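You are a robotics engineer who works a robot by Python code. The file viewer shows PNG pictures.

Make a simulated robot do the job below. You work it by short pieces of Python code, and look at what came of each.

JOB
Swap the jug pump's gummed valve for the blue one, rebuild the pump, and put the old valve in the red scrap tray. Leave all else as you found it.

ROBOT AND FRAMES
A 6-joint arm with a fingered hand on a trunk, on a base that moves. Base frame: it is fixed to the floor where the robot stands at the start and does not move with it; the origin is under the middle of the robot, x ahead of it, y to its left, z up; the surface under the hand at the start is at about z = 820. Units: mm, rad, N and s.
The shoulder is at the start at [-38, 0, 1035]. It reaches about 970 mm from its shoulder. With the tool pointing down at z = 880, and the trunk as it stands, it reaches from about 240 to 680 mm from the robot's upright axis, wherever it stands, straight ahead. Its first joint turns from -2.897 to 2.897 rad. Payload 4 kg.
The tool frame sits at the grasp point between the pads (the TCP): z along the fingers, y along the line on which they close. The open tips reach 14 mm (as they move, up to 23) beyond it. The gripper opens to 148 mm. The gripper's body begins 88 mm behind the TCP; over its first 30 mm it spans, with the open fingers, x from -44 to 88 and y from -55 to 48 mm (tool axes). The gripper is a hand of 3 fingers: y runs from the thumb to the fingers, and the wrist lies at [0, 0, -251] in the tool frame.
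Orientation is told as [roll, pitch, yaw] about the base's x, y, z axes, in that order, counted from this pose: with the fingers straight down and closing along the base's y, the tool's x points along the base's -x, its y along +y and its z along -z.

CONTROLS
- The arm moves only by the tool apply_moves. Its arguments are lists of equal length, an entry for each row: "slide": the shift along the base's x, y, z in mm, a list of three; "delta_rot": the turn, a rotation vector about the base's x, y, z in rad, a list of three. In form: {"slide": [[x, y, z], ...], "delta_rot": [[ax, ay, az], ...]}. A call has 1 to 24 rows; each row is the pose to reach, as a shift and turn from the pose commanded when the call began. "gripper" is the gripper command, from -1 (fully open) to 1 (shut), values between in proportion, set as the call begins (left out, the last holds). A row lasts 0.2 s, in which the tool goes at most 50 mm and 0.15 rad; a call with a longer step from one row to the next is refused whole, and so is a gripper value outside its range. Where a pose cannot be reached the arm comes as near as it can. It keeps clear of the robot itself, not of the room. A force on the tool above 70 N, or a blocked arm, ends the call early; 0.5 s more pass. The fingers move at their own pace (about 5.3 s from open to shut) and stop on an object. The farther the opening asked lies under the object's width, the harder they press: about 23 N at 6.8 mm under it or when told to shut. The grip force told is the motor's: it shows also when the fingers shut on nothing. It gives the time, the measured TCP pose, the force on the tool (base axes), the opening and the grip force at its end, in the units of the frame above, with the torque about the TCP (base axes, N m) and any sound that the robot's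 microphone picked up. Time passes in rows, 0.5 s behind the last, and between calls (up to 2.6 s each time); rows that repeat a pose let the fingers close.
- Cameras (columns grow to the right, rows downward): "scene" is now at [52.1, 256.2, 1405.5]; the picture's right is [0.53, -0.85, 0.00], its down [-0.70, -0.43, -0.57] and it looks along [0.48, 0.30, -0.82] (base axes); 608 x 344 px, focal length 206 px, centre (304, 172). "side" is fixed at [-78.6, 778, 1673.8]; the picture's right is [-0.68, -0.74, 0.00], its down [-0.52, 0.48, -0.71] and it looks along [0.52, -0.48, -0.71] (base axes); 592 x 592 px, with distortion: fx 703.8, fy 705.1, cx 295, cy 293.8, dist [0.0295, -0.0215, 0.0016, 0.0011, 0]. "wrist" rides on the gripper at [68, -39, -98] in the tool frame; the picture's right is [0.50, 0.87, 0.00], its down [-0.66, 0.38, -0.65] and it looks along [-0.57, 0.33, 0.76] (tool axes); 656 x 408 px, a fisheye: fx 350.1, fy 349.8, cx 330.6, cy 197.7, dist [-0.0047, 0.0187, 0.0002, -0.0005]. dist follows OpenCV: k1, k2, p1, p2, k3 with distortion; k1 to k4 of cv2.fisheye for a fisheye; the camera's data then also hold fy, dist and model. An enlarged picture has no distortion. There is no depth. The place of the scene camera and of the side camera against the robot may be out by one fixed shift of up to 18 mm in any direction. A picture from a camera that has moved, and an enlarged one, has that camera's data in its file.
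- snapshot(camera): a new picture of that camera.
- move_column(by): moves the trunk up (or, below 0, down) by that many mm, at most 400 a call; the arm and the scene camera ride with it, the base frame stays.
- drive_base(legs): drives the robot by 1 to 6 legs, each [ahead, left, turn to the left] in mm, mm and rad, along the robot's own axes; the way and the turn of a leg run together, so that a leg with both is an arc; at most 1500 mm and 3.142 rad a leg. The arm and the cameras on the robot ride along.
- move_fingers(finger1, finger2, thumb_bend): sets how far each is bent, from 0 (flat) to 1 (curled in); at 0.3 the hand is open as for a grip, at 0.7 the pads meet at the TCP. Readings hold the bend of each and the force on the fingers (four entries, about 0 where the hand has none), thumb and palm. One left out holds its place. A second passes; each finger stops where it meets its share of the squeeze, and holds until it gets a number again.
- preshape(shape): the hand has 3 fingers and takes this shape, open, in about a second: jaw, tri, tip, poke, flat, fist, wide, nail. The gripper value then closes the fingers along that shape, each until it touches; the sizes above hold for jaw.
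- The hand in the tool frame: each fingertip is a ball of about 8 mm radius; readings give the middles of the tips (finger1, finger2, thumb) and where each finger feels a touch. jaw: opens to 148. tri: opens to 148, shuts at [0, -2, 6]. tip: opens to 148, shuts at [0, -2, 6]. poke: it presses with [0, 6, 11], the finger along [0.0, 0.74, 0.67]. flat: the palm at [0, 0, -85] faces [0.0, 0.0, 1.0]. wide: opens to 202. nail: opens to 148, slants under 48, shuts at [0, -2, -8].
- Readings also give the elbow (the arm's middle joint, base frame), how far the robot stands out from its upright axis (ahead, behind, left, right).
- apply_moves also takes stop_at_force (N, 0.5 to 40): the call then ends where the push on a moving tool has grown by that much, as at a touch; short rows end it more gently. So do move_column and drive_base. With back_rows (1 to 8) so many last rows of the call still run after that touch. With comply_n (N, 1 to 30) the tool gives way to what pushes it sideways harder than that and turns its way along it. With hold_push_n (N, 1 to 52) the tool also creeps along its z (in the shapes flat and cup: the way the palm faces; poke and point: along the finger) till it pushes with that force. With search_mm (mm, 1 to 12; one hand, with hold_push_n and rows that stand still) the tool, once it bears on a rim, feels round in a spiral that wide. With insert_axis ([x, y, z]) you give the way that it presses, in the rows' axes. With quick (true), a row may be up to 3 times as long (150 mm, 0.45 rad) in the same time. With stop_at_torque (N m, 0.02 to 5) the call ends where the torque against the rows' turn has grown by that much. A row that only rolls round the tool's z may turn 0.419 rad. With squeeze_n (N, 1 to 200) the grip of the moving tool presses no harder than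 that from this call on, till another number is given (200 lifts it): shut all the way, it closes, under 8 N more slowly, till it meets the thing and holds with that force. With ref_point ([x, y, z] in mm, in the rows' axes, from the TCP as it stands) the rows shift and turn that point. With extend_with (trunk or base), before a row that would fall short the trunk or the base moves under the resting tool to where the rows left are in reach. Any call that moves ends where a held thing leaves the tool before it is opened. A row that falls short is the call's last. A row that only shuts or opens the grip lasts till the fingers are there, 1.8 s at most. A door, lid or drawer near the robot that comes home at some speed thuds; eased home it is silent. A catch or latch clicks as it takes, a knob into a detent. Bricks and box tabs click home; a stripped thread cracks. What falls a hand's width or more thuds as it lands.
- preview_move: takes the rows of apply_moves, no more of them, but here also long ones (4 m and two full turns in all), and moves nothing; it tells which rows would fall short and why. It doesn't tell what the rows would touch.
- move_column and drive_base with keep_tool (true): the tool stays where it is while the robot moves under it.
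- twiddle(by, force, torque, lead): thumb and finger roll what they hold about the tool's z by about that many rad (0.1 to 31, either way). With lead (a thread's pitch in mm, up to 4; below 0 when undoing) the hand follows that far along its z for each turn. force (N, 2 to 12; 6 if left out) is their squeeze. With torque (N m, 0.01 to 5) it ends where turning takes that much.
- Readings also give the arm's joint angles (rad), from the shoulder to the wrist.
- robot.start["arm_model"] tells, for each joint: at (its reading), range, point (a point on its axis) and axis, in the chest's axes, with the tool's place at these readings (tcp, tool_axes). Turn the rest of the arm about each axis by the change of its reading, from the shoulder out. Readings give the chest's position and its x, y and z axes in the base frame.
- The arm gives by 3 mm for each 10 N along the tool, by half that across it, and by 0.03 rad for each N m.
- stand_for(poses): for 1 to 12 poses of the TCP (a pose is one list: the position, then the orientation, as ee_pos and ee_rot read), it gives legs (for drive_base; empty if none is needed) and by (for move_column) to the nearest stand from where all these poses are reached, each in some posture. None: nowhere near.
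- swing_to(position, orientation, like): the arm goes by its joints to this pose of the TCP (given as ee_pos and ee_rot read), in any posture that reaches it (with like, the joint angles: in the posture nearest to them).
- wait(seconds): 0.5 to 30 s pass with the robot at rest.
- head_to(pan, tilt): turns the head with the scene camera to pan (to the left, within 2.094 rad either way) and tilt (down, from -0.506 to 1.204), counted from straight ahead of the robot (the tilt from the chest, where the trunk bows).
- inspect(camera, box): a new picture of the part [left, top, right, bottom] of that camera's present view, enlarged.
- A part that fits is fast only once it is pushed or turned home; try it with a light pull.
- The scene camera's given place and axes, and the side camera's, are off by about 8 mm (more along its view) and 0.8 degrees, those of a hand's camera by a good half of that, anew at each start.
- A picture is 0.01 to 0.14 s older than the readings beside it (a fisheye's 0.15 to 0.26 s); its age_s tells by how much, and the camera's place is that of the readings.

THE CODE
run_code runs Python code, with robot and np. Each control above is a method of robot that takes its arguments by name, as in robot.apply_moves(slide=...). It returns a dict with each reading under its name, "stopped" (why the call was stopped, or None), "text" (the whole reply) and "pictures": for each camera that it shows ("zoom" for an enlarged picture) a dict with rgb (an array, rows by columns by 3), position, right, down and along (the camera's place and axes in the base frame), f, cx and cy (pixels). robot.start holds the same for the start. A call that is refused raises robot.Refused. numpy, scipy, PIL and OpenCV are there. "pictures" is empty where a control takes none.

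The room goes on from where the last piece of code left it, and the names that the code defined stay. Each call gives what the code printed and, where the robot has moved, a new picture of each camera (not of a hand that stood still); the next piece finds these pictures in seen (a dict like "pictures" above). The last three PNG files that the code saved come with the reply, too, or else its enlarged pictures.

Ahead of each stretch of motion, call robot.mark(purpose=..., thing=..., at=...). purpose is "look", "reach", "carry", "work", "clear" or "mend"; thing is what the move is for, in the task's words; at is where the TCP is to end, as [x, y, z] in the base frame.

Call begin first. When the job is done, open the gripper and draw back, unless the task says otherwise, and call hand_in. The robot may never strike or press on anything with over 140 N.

Request:
begin()

```text
The code runs in /workdir/runs/start0.
t: 0.0
ee_pos: [372.0, -136.3, 1046.1]
ee_rot: [0.001, 0.001, 0.0]
ft_force: [-1.3, 0.1, -0.1]
ft_torque: [0.0, 0.0, 0.02]
grip_width: 147.9
grasp_force: 0.0
shape: jaw
bend: [0.3, 0.3, 0.3]
finger forces: [0.0, 0.0, 0.1, 0.0, 0.1, 0.0]
fingertips: [[71.1, 41.2, 6.4], [-71.4, 40.1, 6.2], [0.1, -81.9, 5.5]]
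joint angles: [0.367, -0.007, 0.0, 1.808, 0.072, 1.168, -1.96]
elbow: [64.6, -13.7, 1399.9]
trunk travel left (down, up): [-186.0, 131.0]
robot x, y, heading: [-0.1, -0.4, 0.001]
stands out: [455.0, 311.0, 388.0, 260.0]
chest position: [-67.4, -0.5, 1040.7]
chest axes: [[0.983, 0.0, -0.1837], [0.0, 1.0, 0.0], [0.1837, 0.0, 0.983]]
head pan, tilt: [0.553, 0.965]
at 0 s; pictures: scene, wrist, side
```

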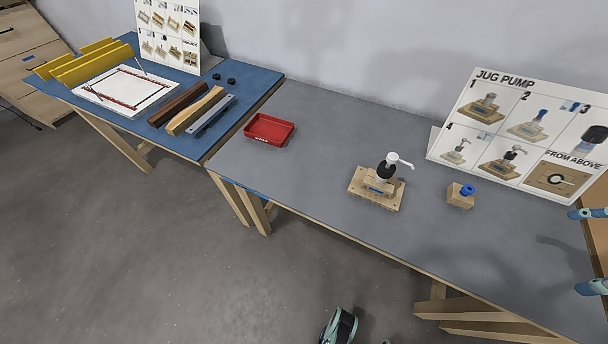

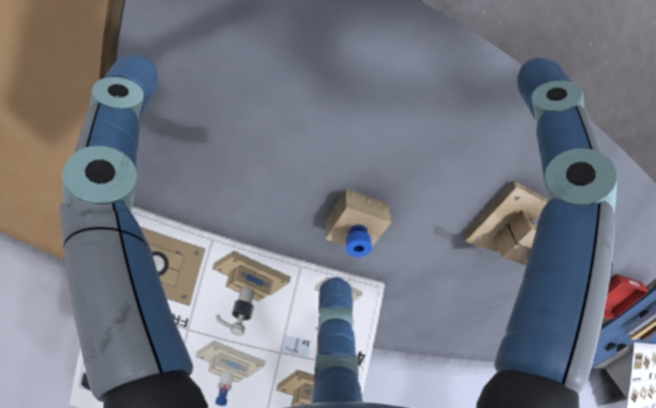

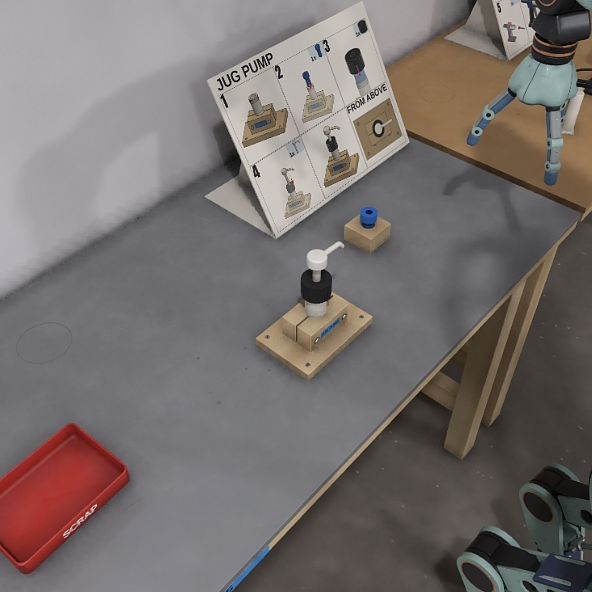

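```python
from PIL import Image
import cv2
def save(p,name,scale=1):
    im=Image.fromarray(np.asarray(p['rgb']).astype(np.uint8))
    if scale!=1: im=im.resize((int(im.width*scale),int(im.height*scale)),Image.LANCZOS)
    im.save(name)
r=robot.inspect(camera='side',box=[200,0,420,240]); z1=r['pictures']['zoom']; print(r['text']); save(z1,'a.png')
r=robot.inspect(camera='scene',box=[420,55,608,210]); z2=r['pictures']['zoom']; save(z2,'b.png')
r=robot.inspect(camera='side',box=[250,195,410,385]); z3=r['pictures']['zoom']; save(z3,'c.png')
print(robot.start.keys()); print(robot.start['arm_model'])
print({k:v for k,v in z1.items() if k!='rgb'}, z1['rgb'].shape)
```

```text
2.48 times; it has an f, cx and cy of its own
dict_keys(['stopped', 'text', 't', 'ee_pos', 'ee_rot', 'ft_force', 'ft_torque', 'grip_width', 'grasp_force', 'shape', 'bend', 'finger forces', 'fingertips', 'joint angles', 'elbow', 'trunk travel left (down, up)', 'robot x, y, heading', 'stands out', 'chest position', 'chest axes', 'head pan, tilt', 'pictures', 'arm_model'])
{'at': [0.36669, -0.00698, 0.0, 1.80886, 0.07156, 1.16797, -1.96], 'range': [[-2.86234, 2.86234], [-1.46608, 2.05949], [0.0, 0.0], [0.03491, 2.56563], [-2.86234, 2.86234], [-2.00713, 2.00713], [-3.00197, 3.00197]], 'point': [[30.0, 0.0, -167.5], [30.0, 0.0, 0.0], [29.3, 0.3, 112.3], [63.0, -12.7, 374.7], [171.7, -54.4, 386.3], [385.2, -136.4, 332.5], [398.1, -136.4, 263.7]], 'axis': [[0.0, 0.0, -1.0], [0.3585, 0.9335, 0.0], [0.0, 0.0, 0.0], [0.3585, 0.9335, 0.0], [0.9087, -0.349, -0.229], [0.3729, 0.9253, 0.0696], [0.1836, 0.0, -0.983]], 'slides': [False, False, False, False, False, False, False], 'tcp': [431.2, -136.4, 86.1], 'tool_axes': [[-0.983, -0.0002, -0.1836], [-0.0002, 1.0, -0.0001], [0.1836, 0.0, -0.983]]}
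{'position': array([ -78.6,  778. , 1673.8]), 'right': array([-0.6767, -0.7362,  0.    ]), 'down': array([-0.5202,  0.4781, -0.7077]), 'along': array([ 0.521 , -0.4789, -0.7065]), 'f': 1744.5, 'cx': 258.9, 'cy': 724.9, 'age_s': 0.024} (592, 592, 3)
at 0 s; pictures: a.png, b.png, c.png
```

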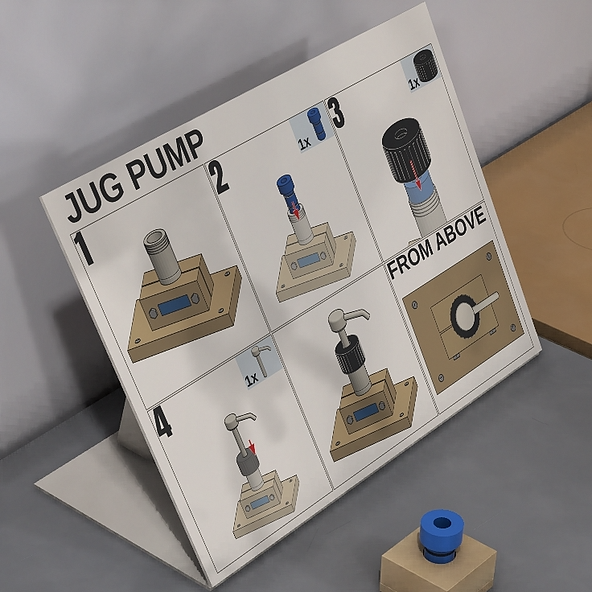

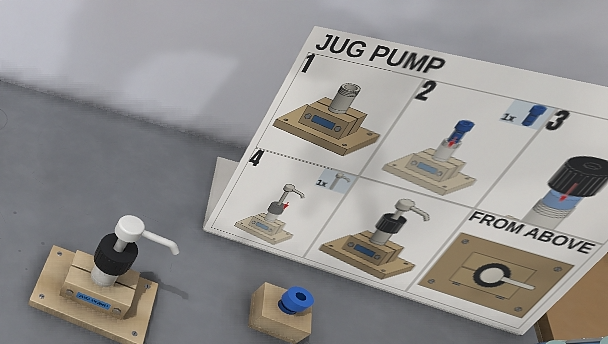

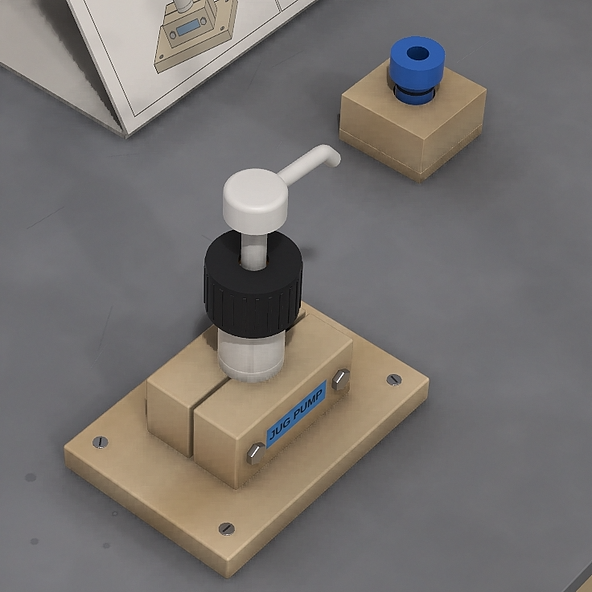

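```python
r=robot.inspect(camera='side',box=[270,15,375,125]); save(r['pictures']['zoom'],'a.png',1.6)
r=robot.inspect(camera='side',box=[250,115,365,230]); save(r['pictures']['zoom'],'b.png',1.6)
r=robot.inspect(camera='side',box=[215,65,315,165]); save(r['pictures']['zoom'],'c.png',1.6)
```

```text
at 0 s; pictures: a.png, b.png, c.png
```

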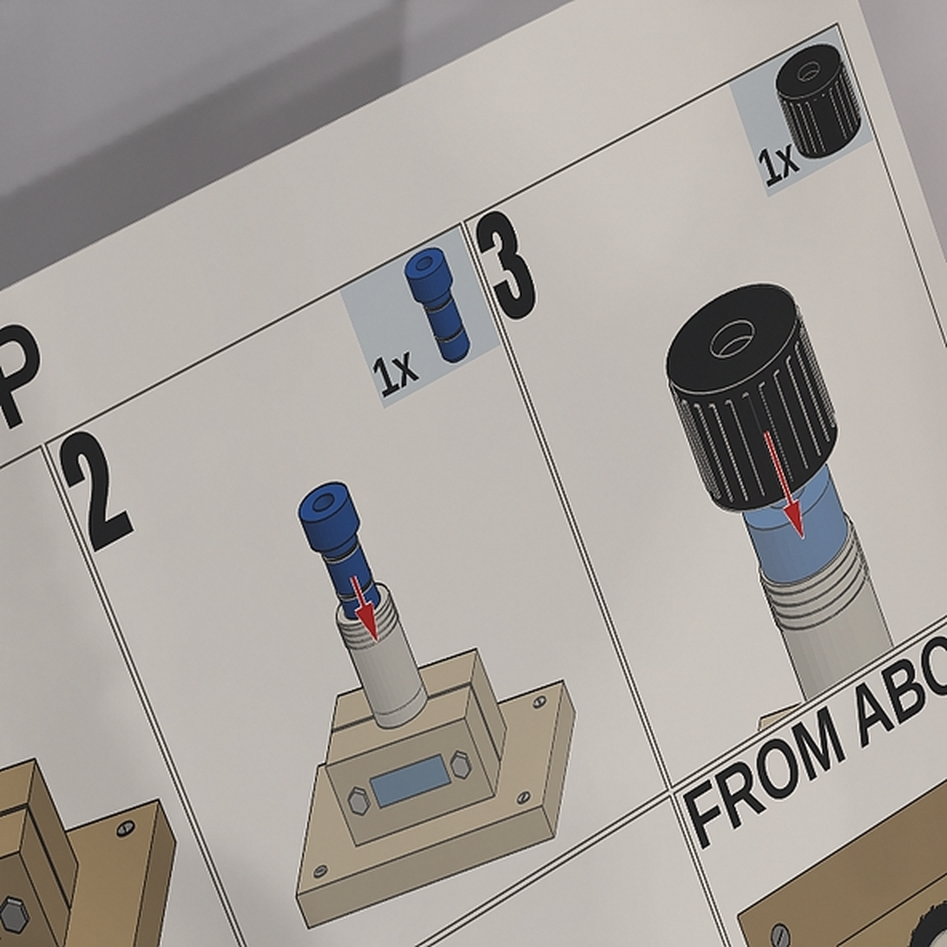

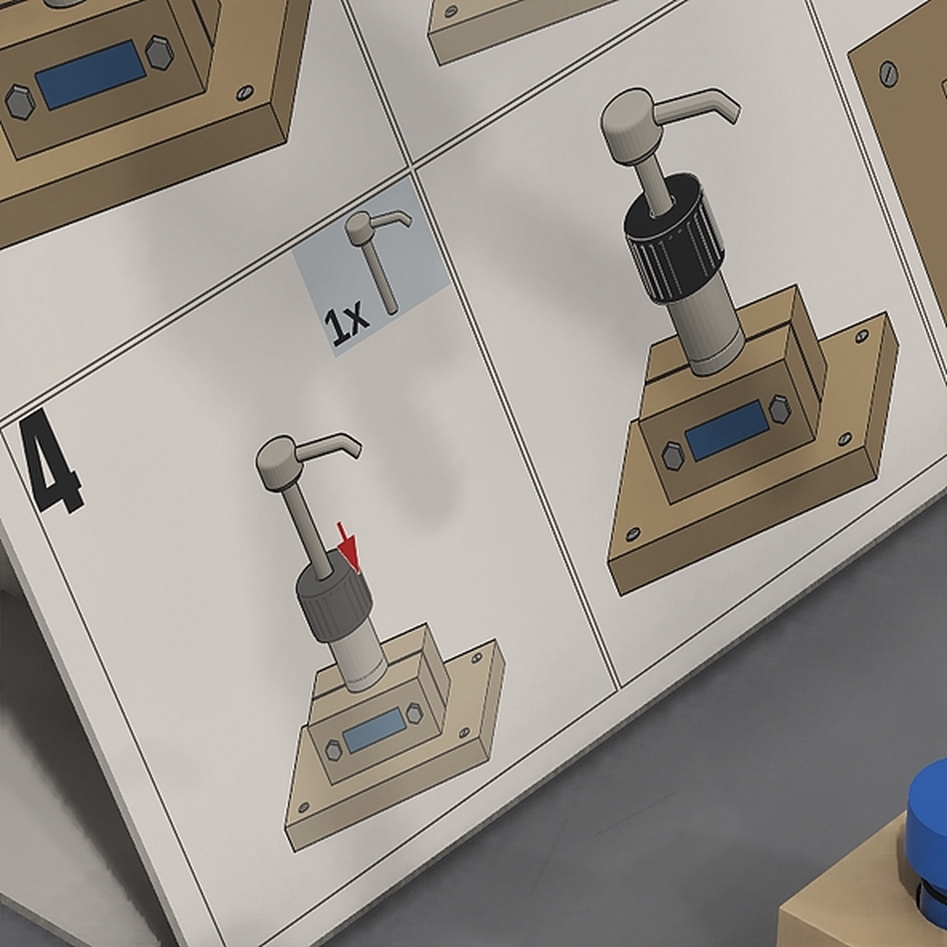

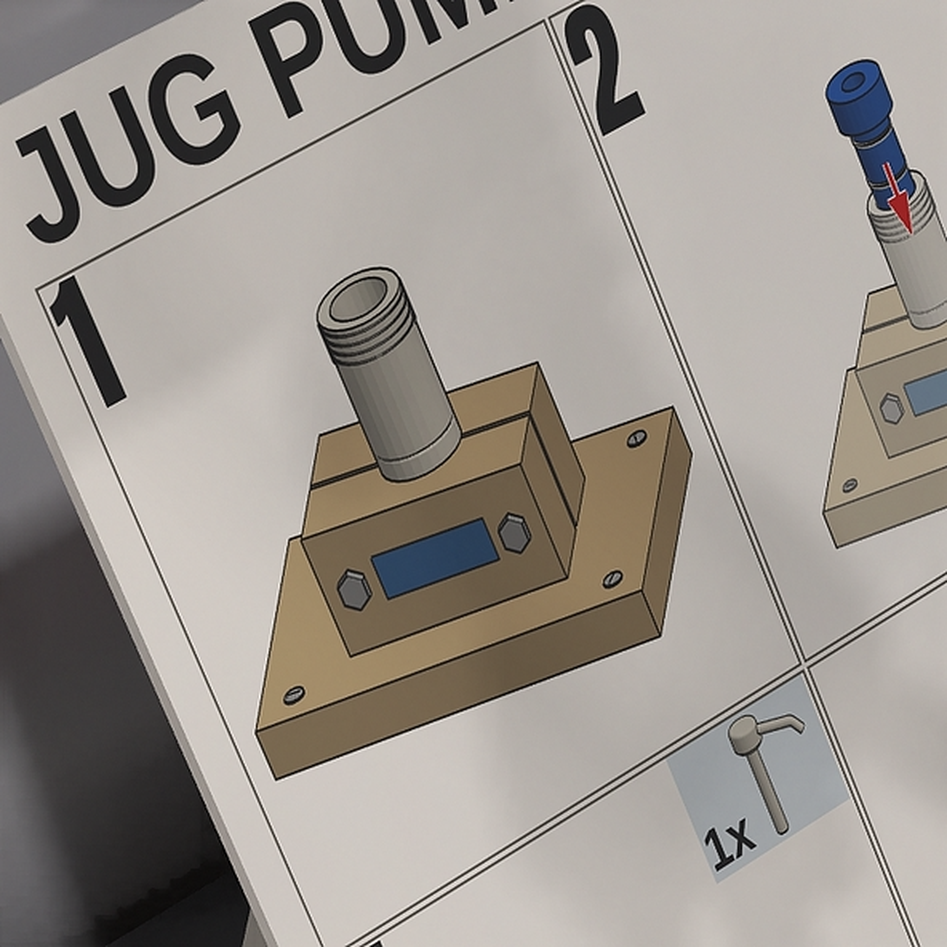

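```python
r=robot.inspect(camera='side',box=[272,232,371,331]); zs_p=r['pictures']['zoom']; save(zs_p,'a.png',1.6)
r=robot.inspect(camera='scene',box=[335,143,461,214]); zc_p=r['pictures']['zoom']; save(zc_p,'b.png',2)
r=robot.inspect(camera='side',box=[320,80,419,179]); save(r['pictures']['zoom'],'c.png',1.6)
```

```text
at 0 s; pictures: a.png, b.png, c.png
```

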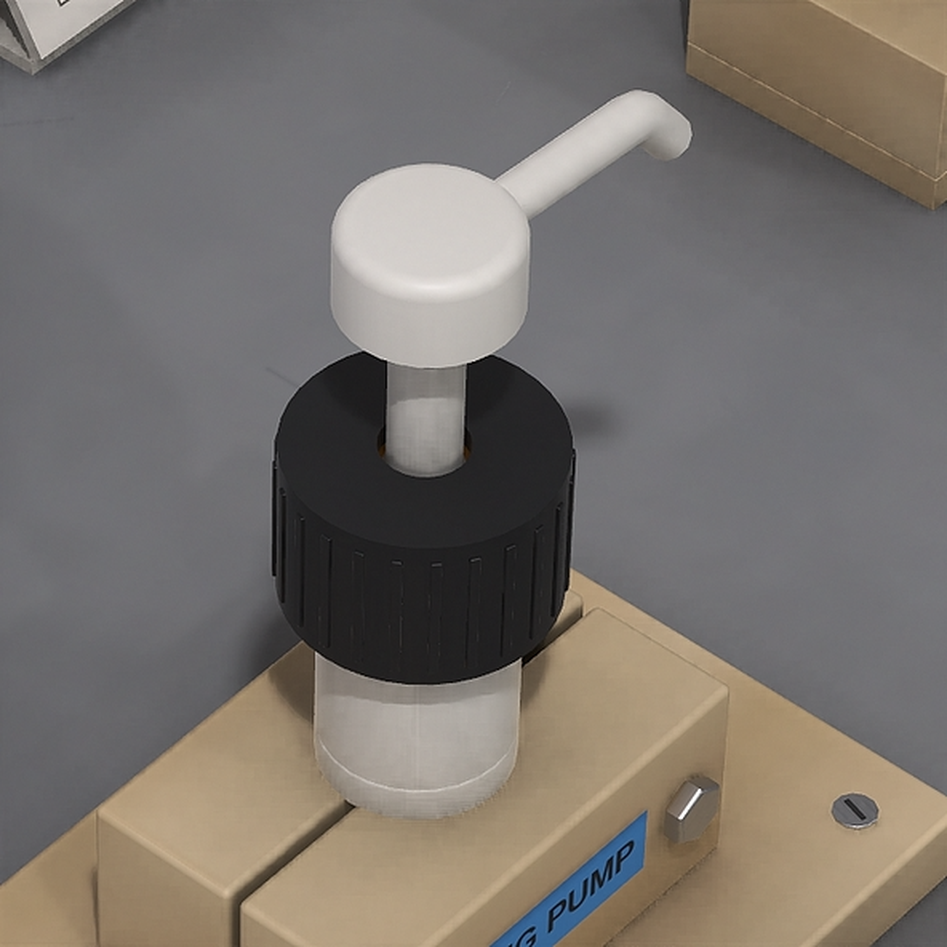

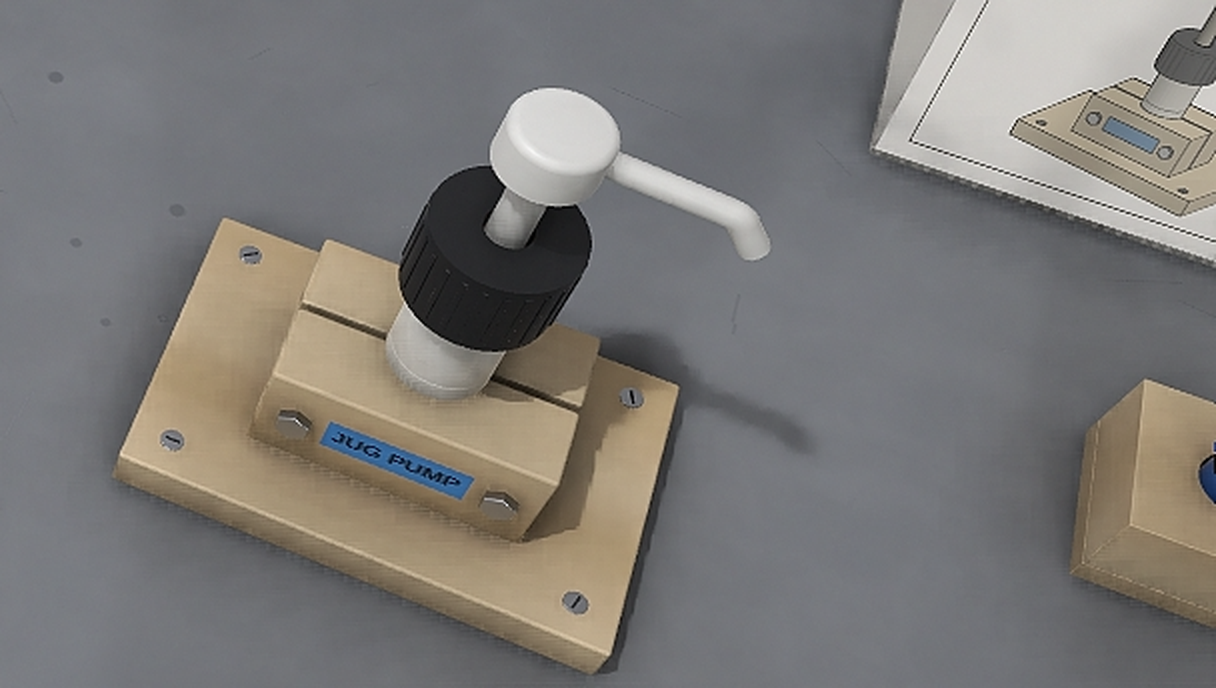

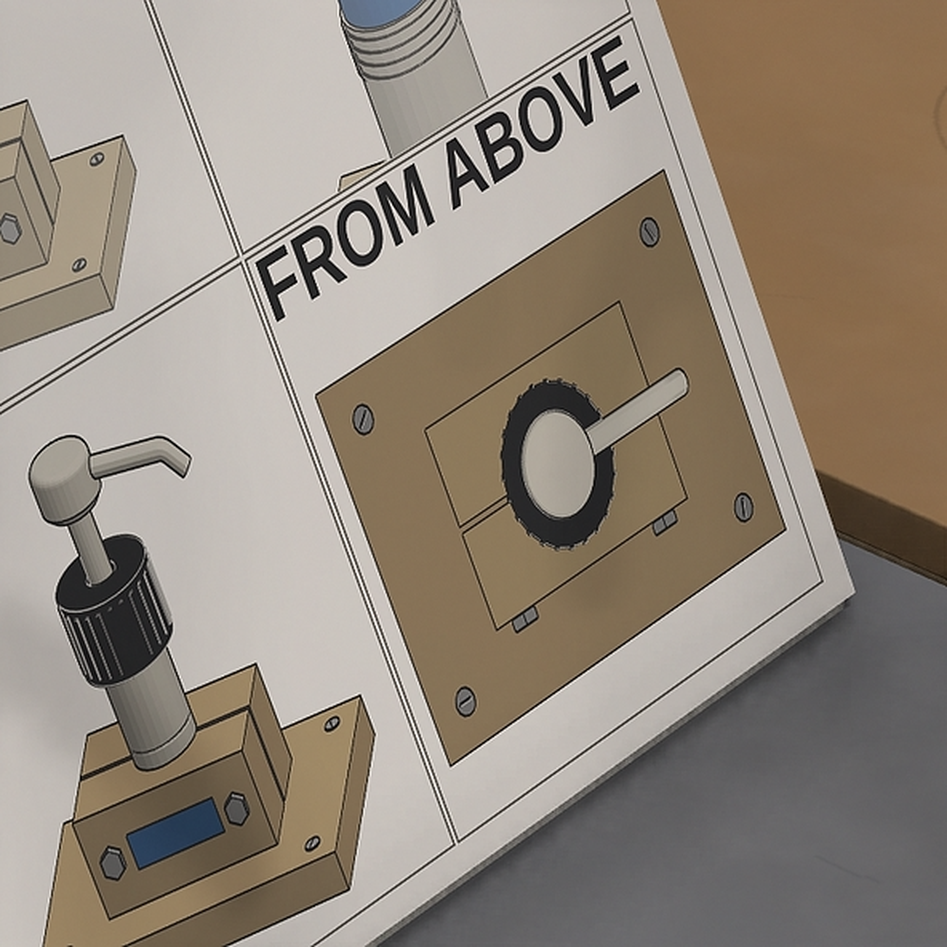

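```python
def ray(p,u,v,s=1):
    u=(u+0.5)/s-0.5; v=(v+0.5)/s-0.5
    f=p['f']; fy=p.get('fy',f)
    if 'dist' in p:
        K=np.array([[f,0,p['cx']],[0,fy,p['cy']],[0,0,1.]])
        pt=np.array([[[u,v]]],float)
        if 'fish' in str(p.get('model','')): x,y=cv2.fisheye.undistortPoints(pt,K,np.array(p['dist'],float))[0,0]
        else: x,y=cv2.undistortPoints(pt,K,np.array(p['dist'],float))[0,0]
    else: x=(u-p['cx'])/f; y=(v-p['cy'])/fy
    d=np.array(p['along'])+x*np.array(p['right'])+y*np.array(p['down'])
    return np.array(p['position'],float), d/np.linalg.norm(d)
def tri(*rays):
    A=np.zeros((3,3));b=np.zeros(3)
    for o,d in rays:
        M=np.eye(3)-np.outer(d,d);A+=M;b+=M@o
    x=np.linalg.solve(A,b)
    return x.round(1),[round(float(np.linalg.norm(np.cross(x-o,d))),1) for o,d in rays]
def onz(r,z):
    o,d=r; return (o+d*(z-o[2])/d[2]).round(1)
print('head',tri(ray(zs_p,430,226,1.6),ray(zc_p,561,130,2)))
print('cap',tri(ray(zs_p,424,447,1.6),ray(zc_p,509,229,2)))
print('nozzle',tri(ray(zs_p,672,140,1.6),ray(zc_p,755,248,2)))
for a,b in [((100,442),(250,255)),((227,528),(172,439)),((394,380),(575,602))]:
    print('screw',tri(ray(z3,*a),ray(zc_p,*b,2)))
print('plate corner bottom',tri(ray(z3,227,578),ray(zc_p,114,477,2)))
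print('clamp corner',tri(ray(z3,236,437),ray(zc_p,273,374,2)))
print('blue',tri(ray(z3,418,53),ray(z2,300,296)))
S=robot.start['pictures']
print({k:v for k,v in S['wrist'].items() if k!='rgb'})
print('blue wrist',tri(ray(z3,418,53),ray(z2,300,296),ray(S['wrist'],359,248)))
for a,b in [((72,424),(294,123)),((129,470),(284,143)),((25,565),(243,131))]:
    print('tray',tri(ray(S['side'],*a),ray(S['scene'],*b)))
r=robot.inspect(camera='side',box=[320,180,419,279]); zs_b=r['pictures']['zoom']; save(zs_b,'a.png',1.6)
r=robot.inspect(camera='scene',box=[412,166,513,223]); zc_b=r['pictures']['zoom']; save(zc_b,'b.png',2)
r=robot.inspect(camera='side',box=[440,40,592,192]); zs_h0=r['pictures']['zoom']; save(zs_h0,'c.png',1.6)
```

```text
head (array([462.8, 236.9, 988.3]), [0.4, 0.4])
cap (array([463.9, 236. , 941.4]), [0.3, 0.3])
nozzle (array([467.7, 178.7, 969.2]), [0.5, 0.5])
screw (array([501.2, 305.6, 832.3]), [0.5, 0.5])
screw (array([415.2, 298. , 835. ]), [1.0, 1.0])
screw (array([427.4, 166.2, 835.9]), [0.5, 0.5])
plate corner bottom (array([402.4, 309.8, 817.7]), [1.0, 1.0])
clamp corner (array([430.3, 277.8, 873.2]), [0.2, 0.2])
blue (array([566.8,   3.5, 882.3]), [1.0, 1.0])
{'position': array([ 304.7, -176.9, 1145.2]), 'right': array([-5.009e-01,  8.654e-01, -4.000e-04]), 'down': array([0.6552, 0.3795, 0.6533]), 'along': array([ 0.5655,  0.327 , -0.7571]), 'f': 350.1, 'cx': 330.6, 'cy': 197.7, 'fy': 349.8, 'dist': array([-0.0047,  0.0187,  0.0002, -0.0005]), 'model': 'fisheye', 'age_s': 0.198}
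blue wrist (array([561.1,   5.8, 882.7]), [5.1, 2.9, 7.9])
tray (array([561.2, 619.6, 841.8]), [3.3, 3.3])
tray (array([455.9, 598. , 830.3]), [7.0, 7.0])
tray (array([421.7, 764.2, 839.3]), [3.6, 3.6])
at 0 s; pictures: a.png, b.png, c.png
```

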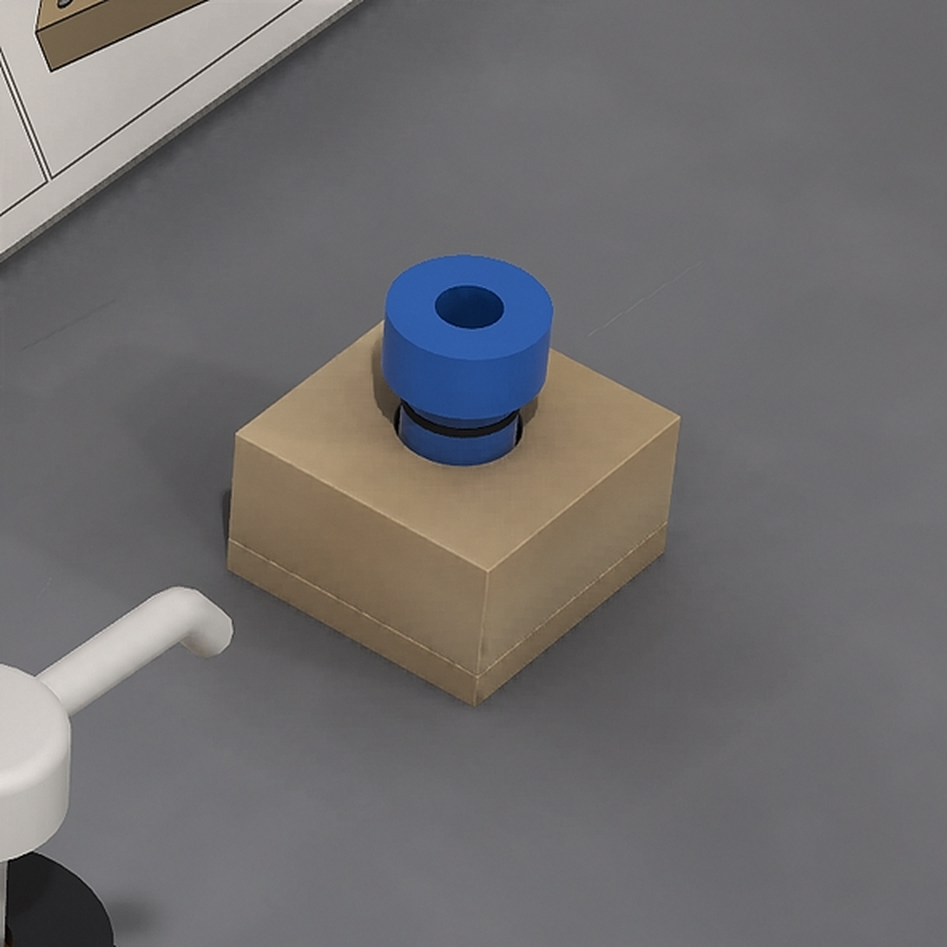

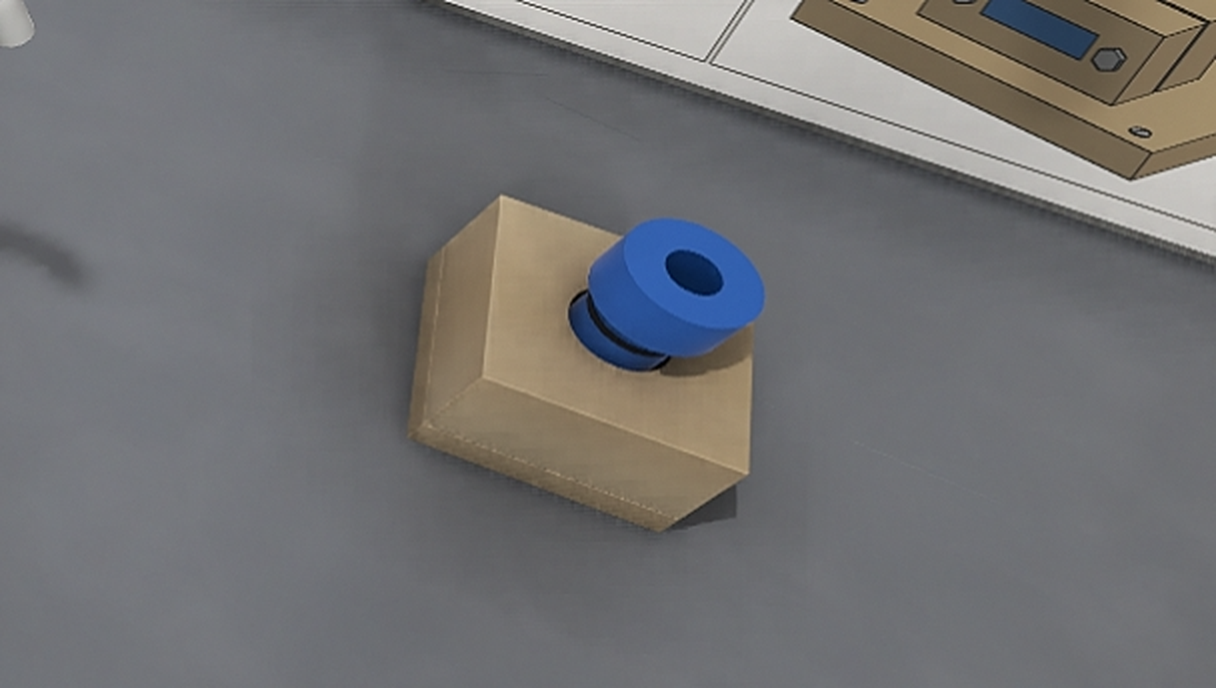

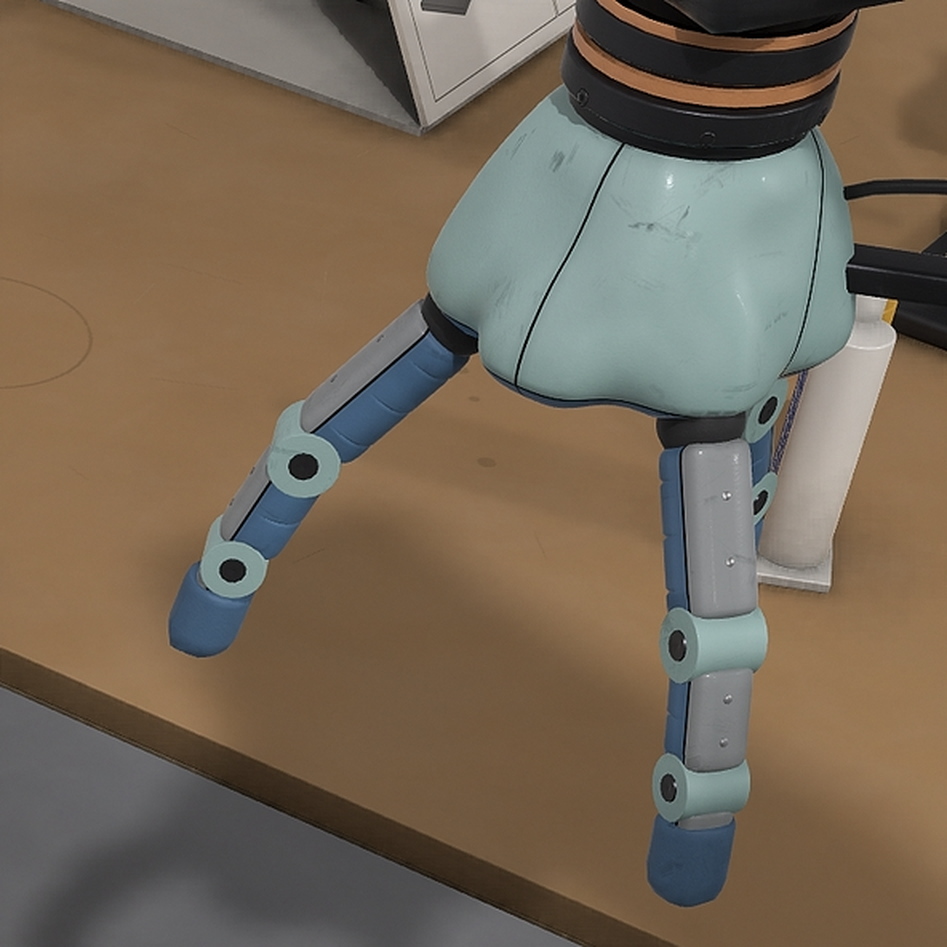

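```python
from scipy.spatial.transform import Rotation as Rot
R0=np.diag([-1.,1,-1])
def Rof(rpy): return Rot.from_euler('xyz',rpy).as_matrix()@R0
def rpyof(R): return Rot.from_matrix(R@R0.T).as_euler('xyz')
def tips(r): return np.array(r['ee_pos'])+np.array(r['fingertips'])@Rof(r['ee_rot']).T
def proj(p,X):
    X=np.atleast_2d(X).astype(float); d=X-np.array(p['position'])
    c=np.stack([d@p['right'],d@p['down'],d@p['along']],1)
    K=np.array([[p['f'],0,p['cx']],[0,p.get('fy',p['f']),p['cy']],[0,0,1.]])
    if 'dist' in p:
        if 'fish' in str(p.get('model','')): return cv2.fisheye.projectPoints(c[:,None,:],np.zeros(3),np.zeros(3),K,np.array(p['dist'],float))[0][:,0]
        return cv2.projectPoints(c,np.zeros(3),np.zeros(3),K,np.array(p['dist'],float))[0][:,0]
    return c[:,:2]/c[:,2:]*p['f']+[p['cx'],p['cy']]
def overlay(p,name,balls=(),s=1.6,pts=(),gamma=1):
    im=cv2.resize(np.asarray(p['rgb']).astype(np.uint8),None,fx=s,fy=s,interpolation=cv2.INTER_CUBIC)
    if gamma!=1: im=(255*(im/255.)**gamma).astype(np.uint8)
    for X,rad in balls:
        u=(proj(p,X)[0]+.5)*s-.5; rr=rad*p['f']/((np.array(X)-p['position'])@p['along'])*s
        cv2.circle(im,(int(u[0]*8),int(u[1]*8)),int(rr*8),(255,255,0),1,cv2.LINE_AA,3)
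    if len(pts):
        for u in (proj(p,np.array(pts))+.5)*s-.5:
            if np.all(np.abs(u)<5000): cv2.circle(im,(int(u[0]*8),int(u[1]*8)),6,(255,0,0),-1,cv2.LINE_AA,3)
    Image.fromarray(im).save(name)
T=tips(robot.start); print(T)
r=robot.inspect(camera='scene',box=[470,195,608,305]); zc_h0=r['pictures']['zoom']
overlay(zs_h0,'a.png',[(t,8) for t in T]); overlay(zc_h0,'b.png',[(t,8) for t in T],2)
overlay(S['wrist'],'c.png',[(t,8) for t in T],2,pts=[[566.8,3.5,882.3],[427.4,166.2,835.9]])
```

```text
[[ 300.89367675  -95.0936206  1039.81230636]
 [ 443.3938044   -96.19382005 1039.86870619]
 [ 371.89441815 -218.19445905 1040.51820555]]
at 0 s; pictures: a.png, b.png, c.png
```

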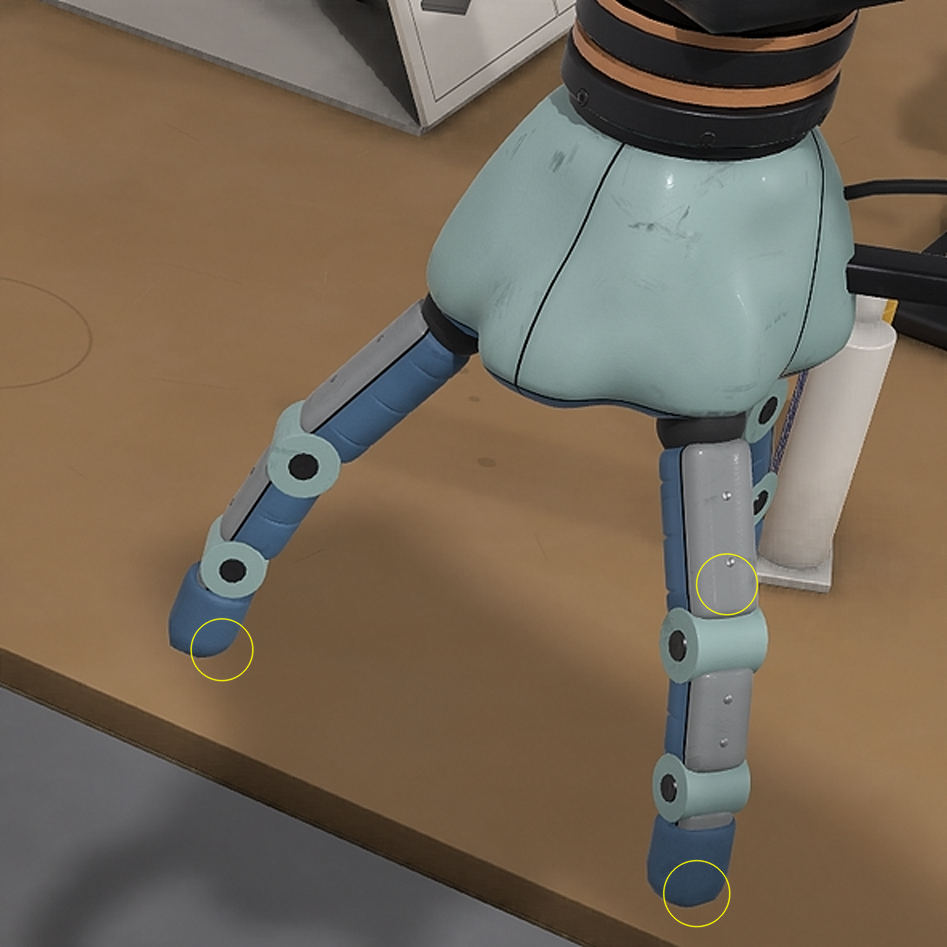

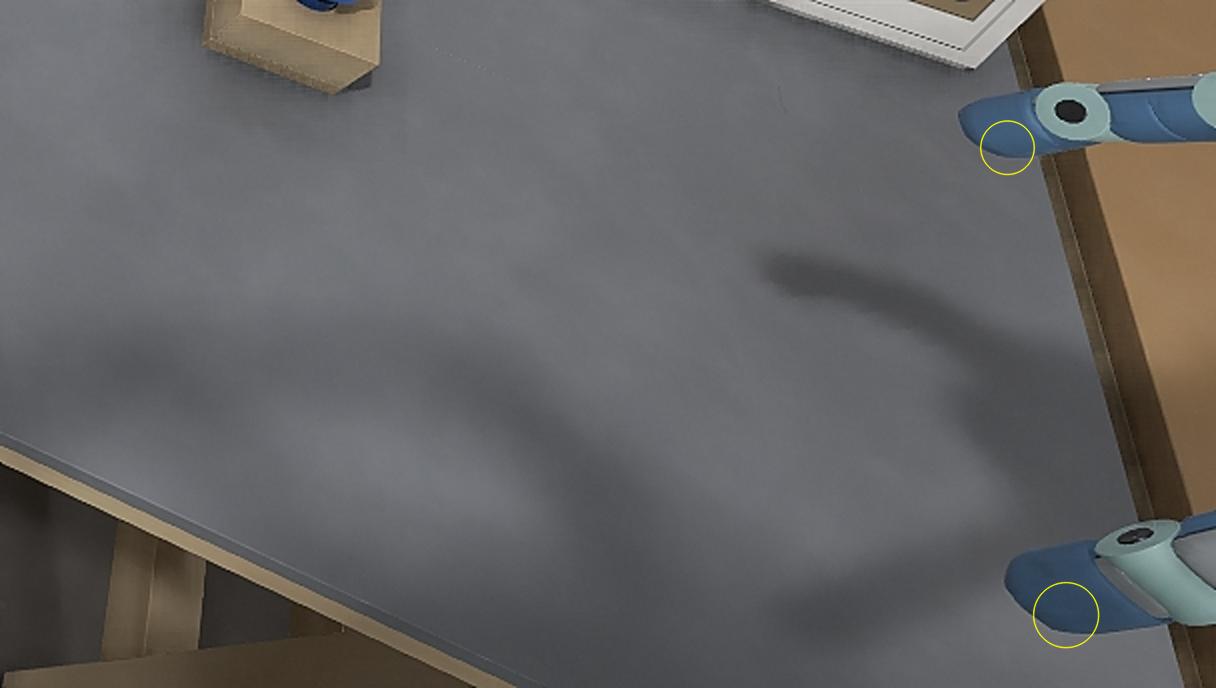

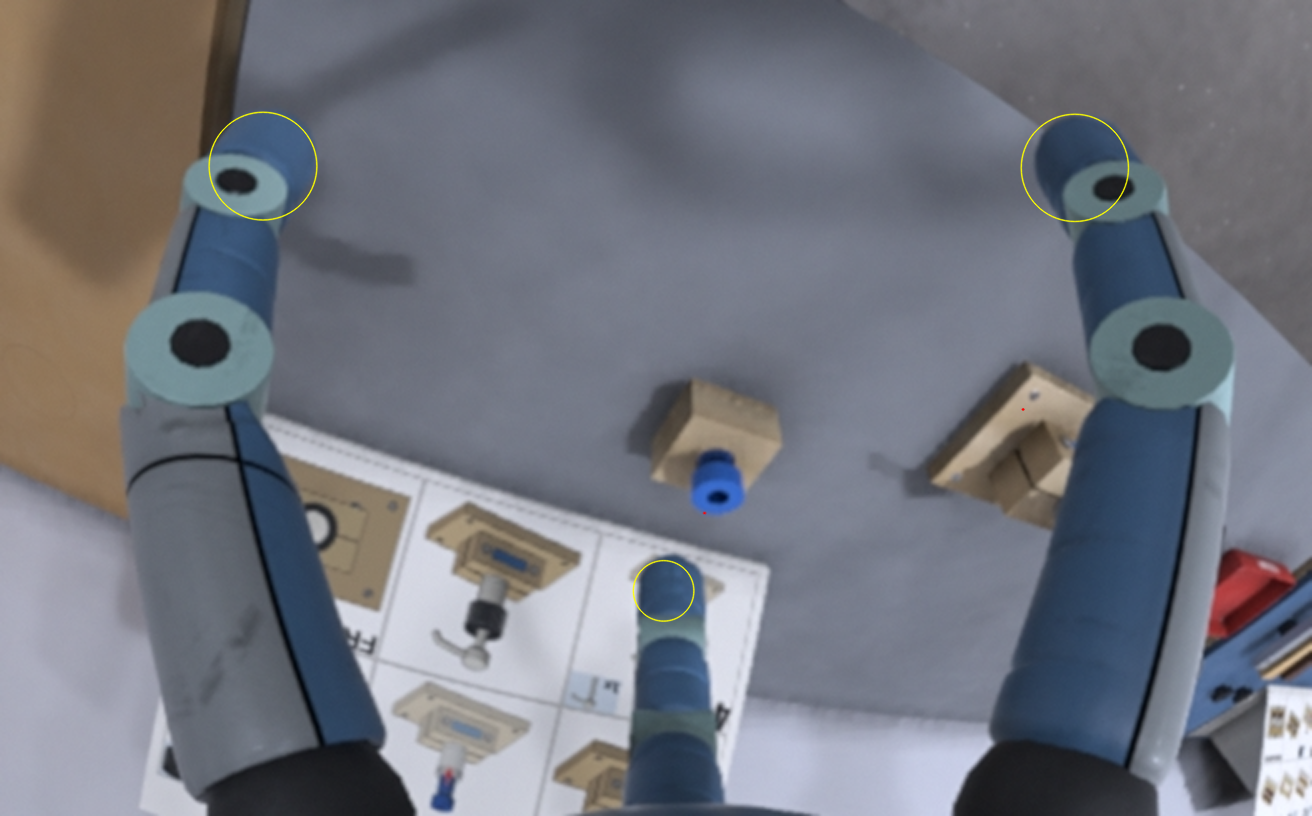

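```python
AM=robot.start['arm_model']
from scipy.optimize import least_squares
def fk(q,chest=None,allp=False):
    ch=chest or robot.start
    Rc=np.array(ch['chest axes']).T; pc=np.array(ch['chest position'])
    R=np.eye(3); t=np.zeros(3); P=[]
    for i in range(7):
        a=np.array(AM['axis'][i]); p=np.array(AM['point'][i]); P.append(pc+Rc@(R@p+t))
        if not a.any(): continue
        Ri=Rot.from_rotvec(a/np.linalg.norm(a)*(q[i]-AM['at'][i])).as_matrix()
        t=R@(p-Ri@p)+t; R=R@Ri
    pos=pc+Rc@(R@np.array(AM['tcp'])+t); Rt=Rc@R@np.array(AM['tool_axes']).T
    return (pos,Rt,P) if allp else (pos,Rt)
def ik(pos,R,q0,chest=None):
    idx=[0,1,3,4,5,6]
    def f(x):
        q=np.zeros(7);q[idx]=x;p,Rr=fk(q,chest)
        return np.r_[(p-pos)/200,Rot.from_matrix(Rr@R.T).as_rotvec()]
    s=least_squares(f,np.array(q0)[idx]); q=np.zeros(7);q[idx]=s.x
    return q.round(3),round(float(np.linalg.norm(s.fun)),4)
print(fk(robot.start['joint angles']))
def Rz(a): return Rot.from_rotvec([0,0,a]).as_matrix()
def Ry(a): return Rot.from_rotvec([0,a,0]).as_matrix()
def Rx(a): return Rot.from_rotvec([a,0,0]).as_matrix()
yaw0=np.radians(5.2)
Rh=Rz(yaw0)@np.array([[0,-1,0],[0,0,-1],[1,0,0]],float).T
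print(Rh,np.linalg.det(Rh),rpyof(Rh))
for p in ([400,231,980],[457,237,976],[457,237,1040]):
    for q0 in ([-.7,0,0,2.3,0.6,-1.2,-3.1],[-.7,0,0,2.3,-2.5,1.2,0]):
        print(p,ik(np.array(p),Rh,q0))
for p,y in (([450,60,840],1.57),([420,420,840],1.57),([420,420,840],2.3),([463,237,930],0),([567,4,880],0)):
    print(p,y,ik(np.array(p),Rof([0,0,y]),[-.4,0.3,0,1.8,0,1,-2.5]))
p0=np.array(robot.start['ee_pos']); Rs=Rof(robot.start['ee_rot'])
print(robot.preview_move(slide=[list(np.array([400,231,980])-p0)],delta_rot=[list(Rot.from_matrix(Rh@Rs.T).as_rotvec())])['text'])
print(robot.stand_for(poses=[[400,231,980,*rpyof(Rh)],[457,237,976,*rpyof(Rh)],[457,237,1045,*rpyof(Rh)],[567,4,880,0,0,0],[463,237,930,0,0,0]])['text'])
for uv in [(222,590),(575,228),(205,196),(277,238),(410,141),(207,78),(362,2)]: print(uv,onz(ray(S['side'],*uv),818))
print(tri(ray(S['side'],207,78),ray(S['scene'],476,66)))
```

```text
(array([ 372.56504961, -137.01602152, 1046.42690167]), array([[-1.00001596e+00,  2.04143043e-04,  8.49057208e-04],
       [ 2.19062881e-04,  1.00000000e+00,  1.86078709e-05],
       [-8.49053128e-04, -4.27996073e-05, -1.00001596e+00]]))
[[ 0.09063258  0.          0.9958844 ]
 [-0.9958844   0.          0.09063258]
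 [ 0.         -1.          0.        ]] 1.0000000000000004 [-1.57079633e+00  2.22044605e-16  1.66155345e+00]
[400, 231, 980] (array([-0.819,  0.465,  0.   ,  2.542,  0.715, -1.653, -3.248]), 0.0)
[400, 231, 980] (array([-0.819,  0.465,  0.   ,  2.542, -2.427,  1.653, -0.107]), 0.0)
[457, 237, 976] (array([-0.706,  0.49 ,  0.   ,  2.404,  0.602, -1.551, -3.3  ]), 0.0)
[457, 237, 976] (array([-0.706,  0.489,  0.   ,  2.404, -2.54 ,  1.551, -0.159]), 0.0)
[457, 237, 1040] (array([-0.73 ,  0.29 ,  0.   ,  2.421,  0.635, -1.406, -3.413]), 0.0)
[457, 237, 1040] (array([-0.73 ,  0.29 ,  0.   ,  2.421, -2.507,  1.406, -0.272]), 0.0)
[450, 60, 840] 1.57 (array([-0.128,  0.397,  0.   ,  1.849, -0.036,  0.712, -2.987]), 0.0)
[420, 420, 840] 1.57 (array([-0.763,  0.737,  0.   ,  1.274, -0.151,  1.001, -2.304]), 0.0)
[420, 420, 840] 2.3 (array([-0.763,  0.737,  0.   ,  1.275, -0.151,  1.001, -3.034]), 0.0)
[463, 237, 930] 0 (array([-0.471,  0.42 ,  0.   ,  1.527, -0.097,  1.032, -1.056]), 0.0)
[567, 4, 880] 0 (array([-0.008,  0.59 ,  0.   ,  1.337, -0.002,  1.03 , -1.562]), 0.0)
would fall short: row 1 (row 1: joint 3 at its end (1 is at the shoulder); short by 115.0 mm and 0.681 rad; another posture of the arm reaches the last pose; with extend_with the robot looks for a place from which the rows are in reach)
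fingertips at the last pose, as now bent (base frame): [[413.0, 161.0, 939.0], [400.0, 302.0, 939.0], [406.0, 231.0, 1062.0]]
legs: []
by: 100.0
(222, 590) [240.7 604.3 818. ]
(575, 228) [ 324.4 -310.5  818. ]
(205, 196) [877.6 143.4 818. ]
(277, 238) [683.8 122.9 818. ]
(410, 141) [ 730.7 -308.4  818. ]
(207, 78) [1256.3 -152.7  818. ]
(362, 2) [1308.3 -762.3  818. ]
(array([ 837.1,  139.9, 1084.4]), [2.2, 2.2])
at 0 s; pictures: scene, wrist, side
```

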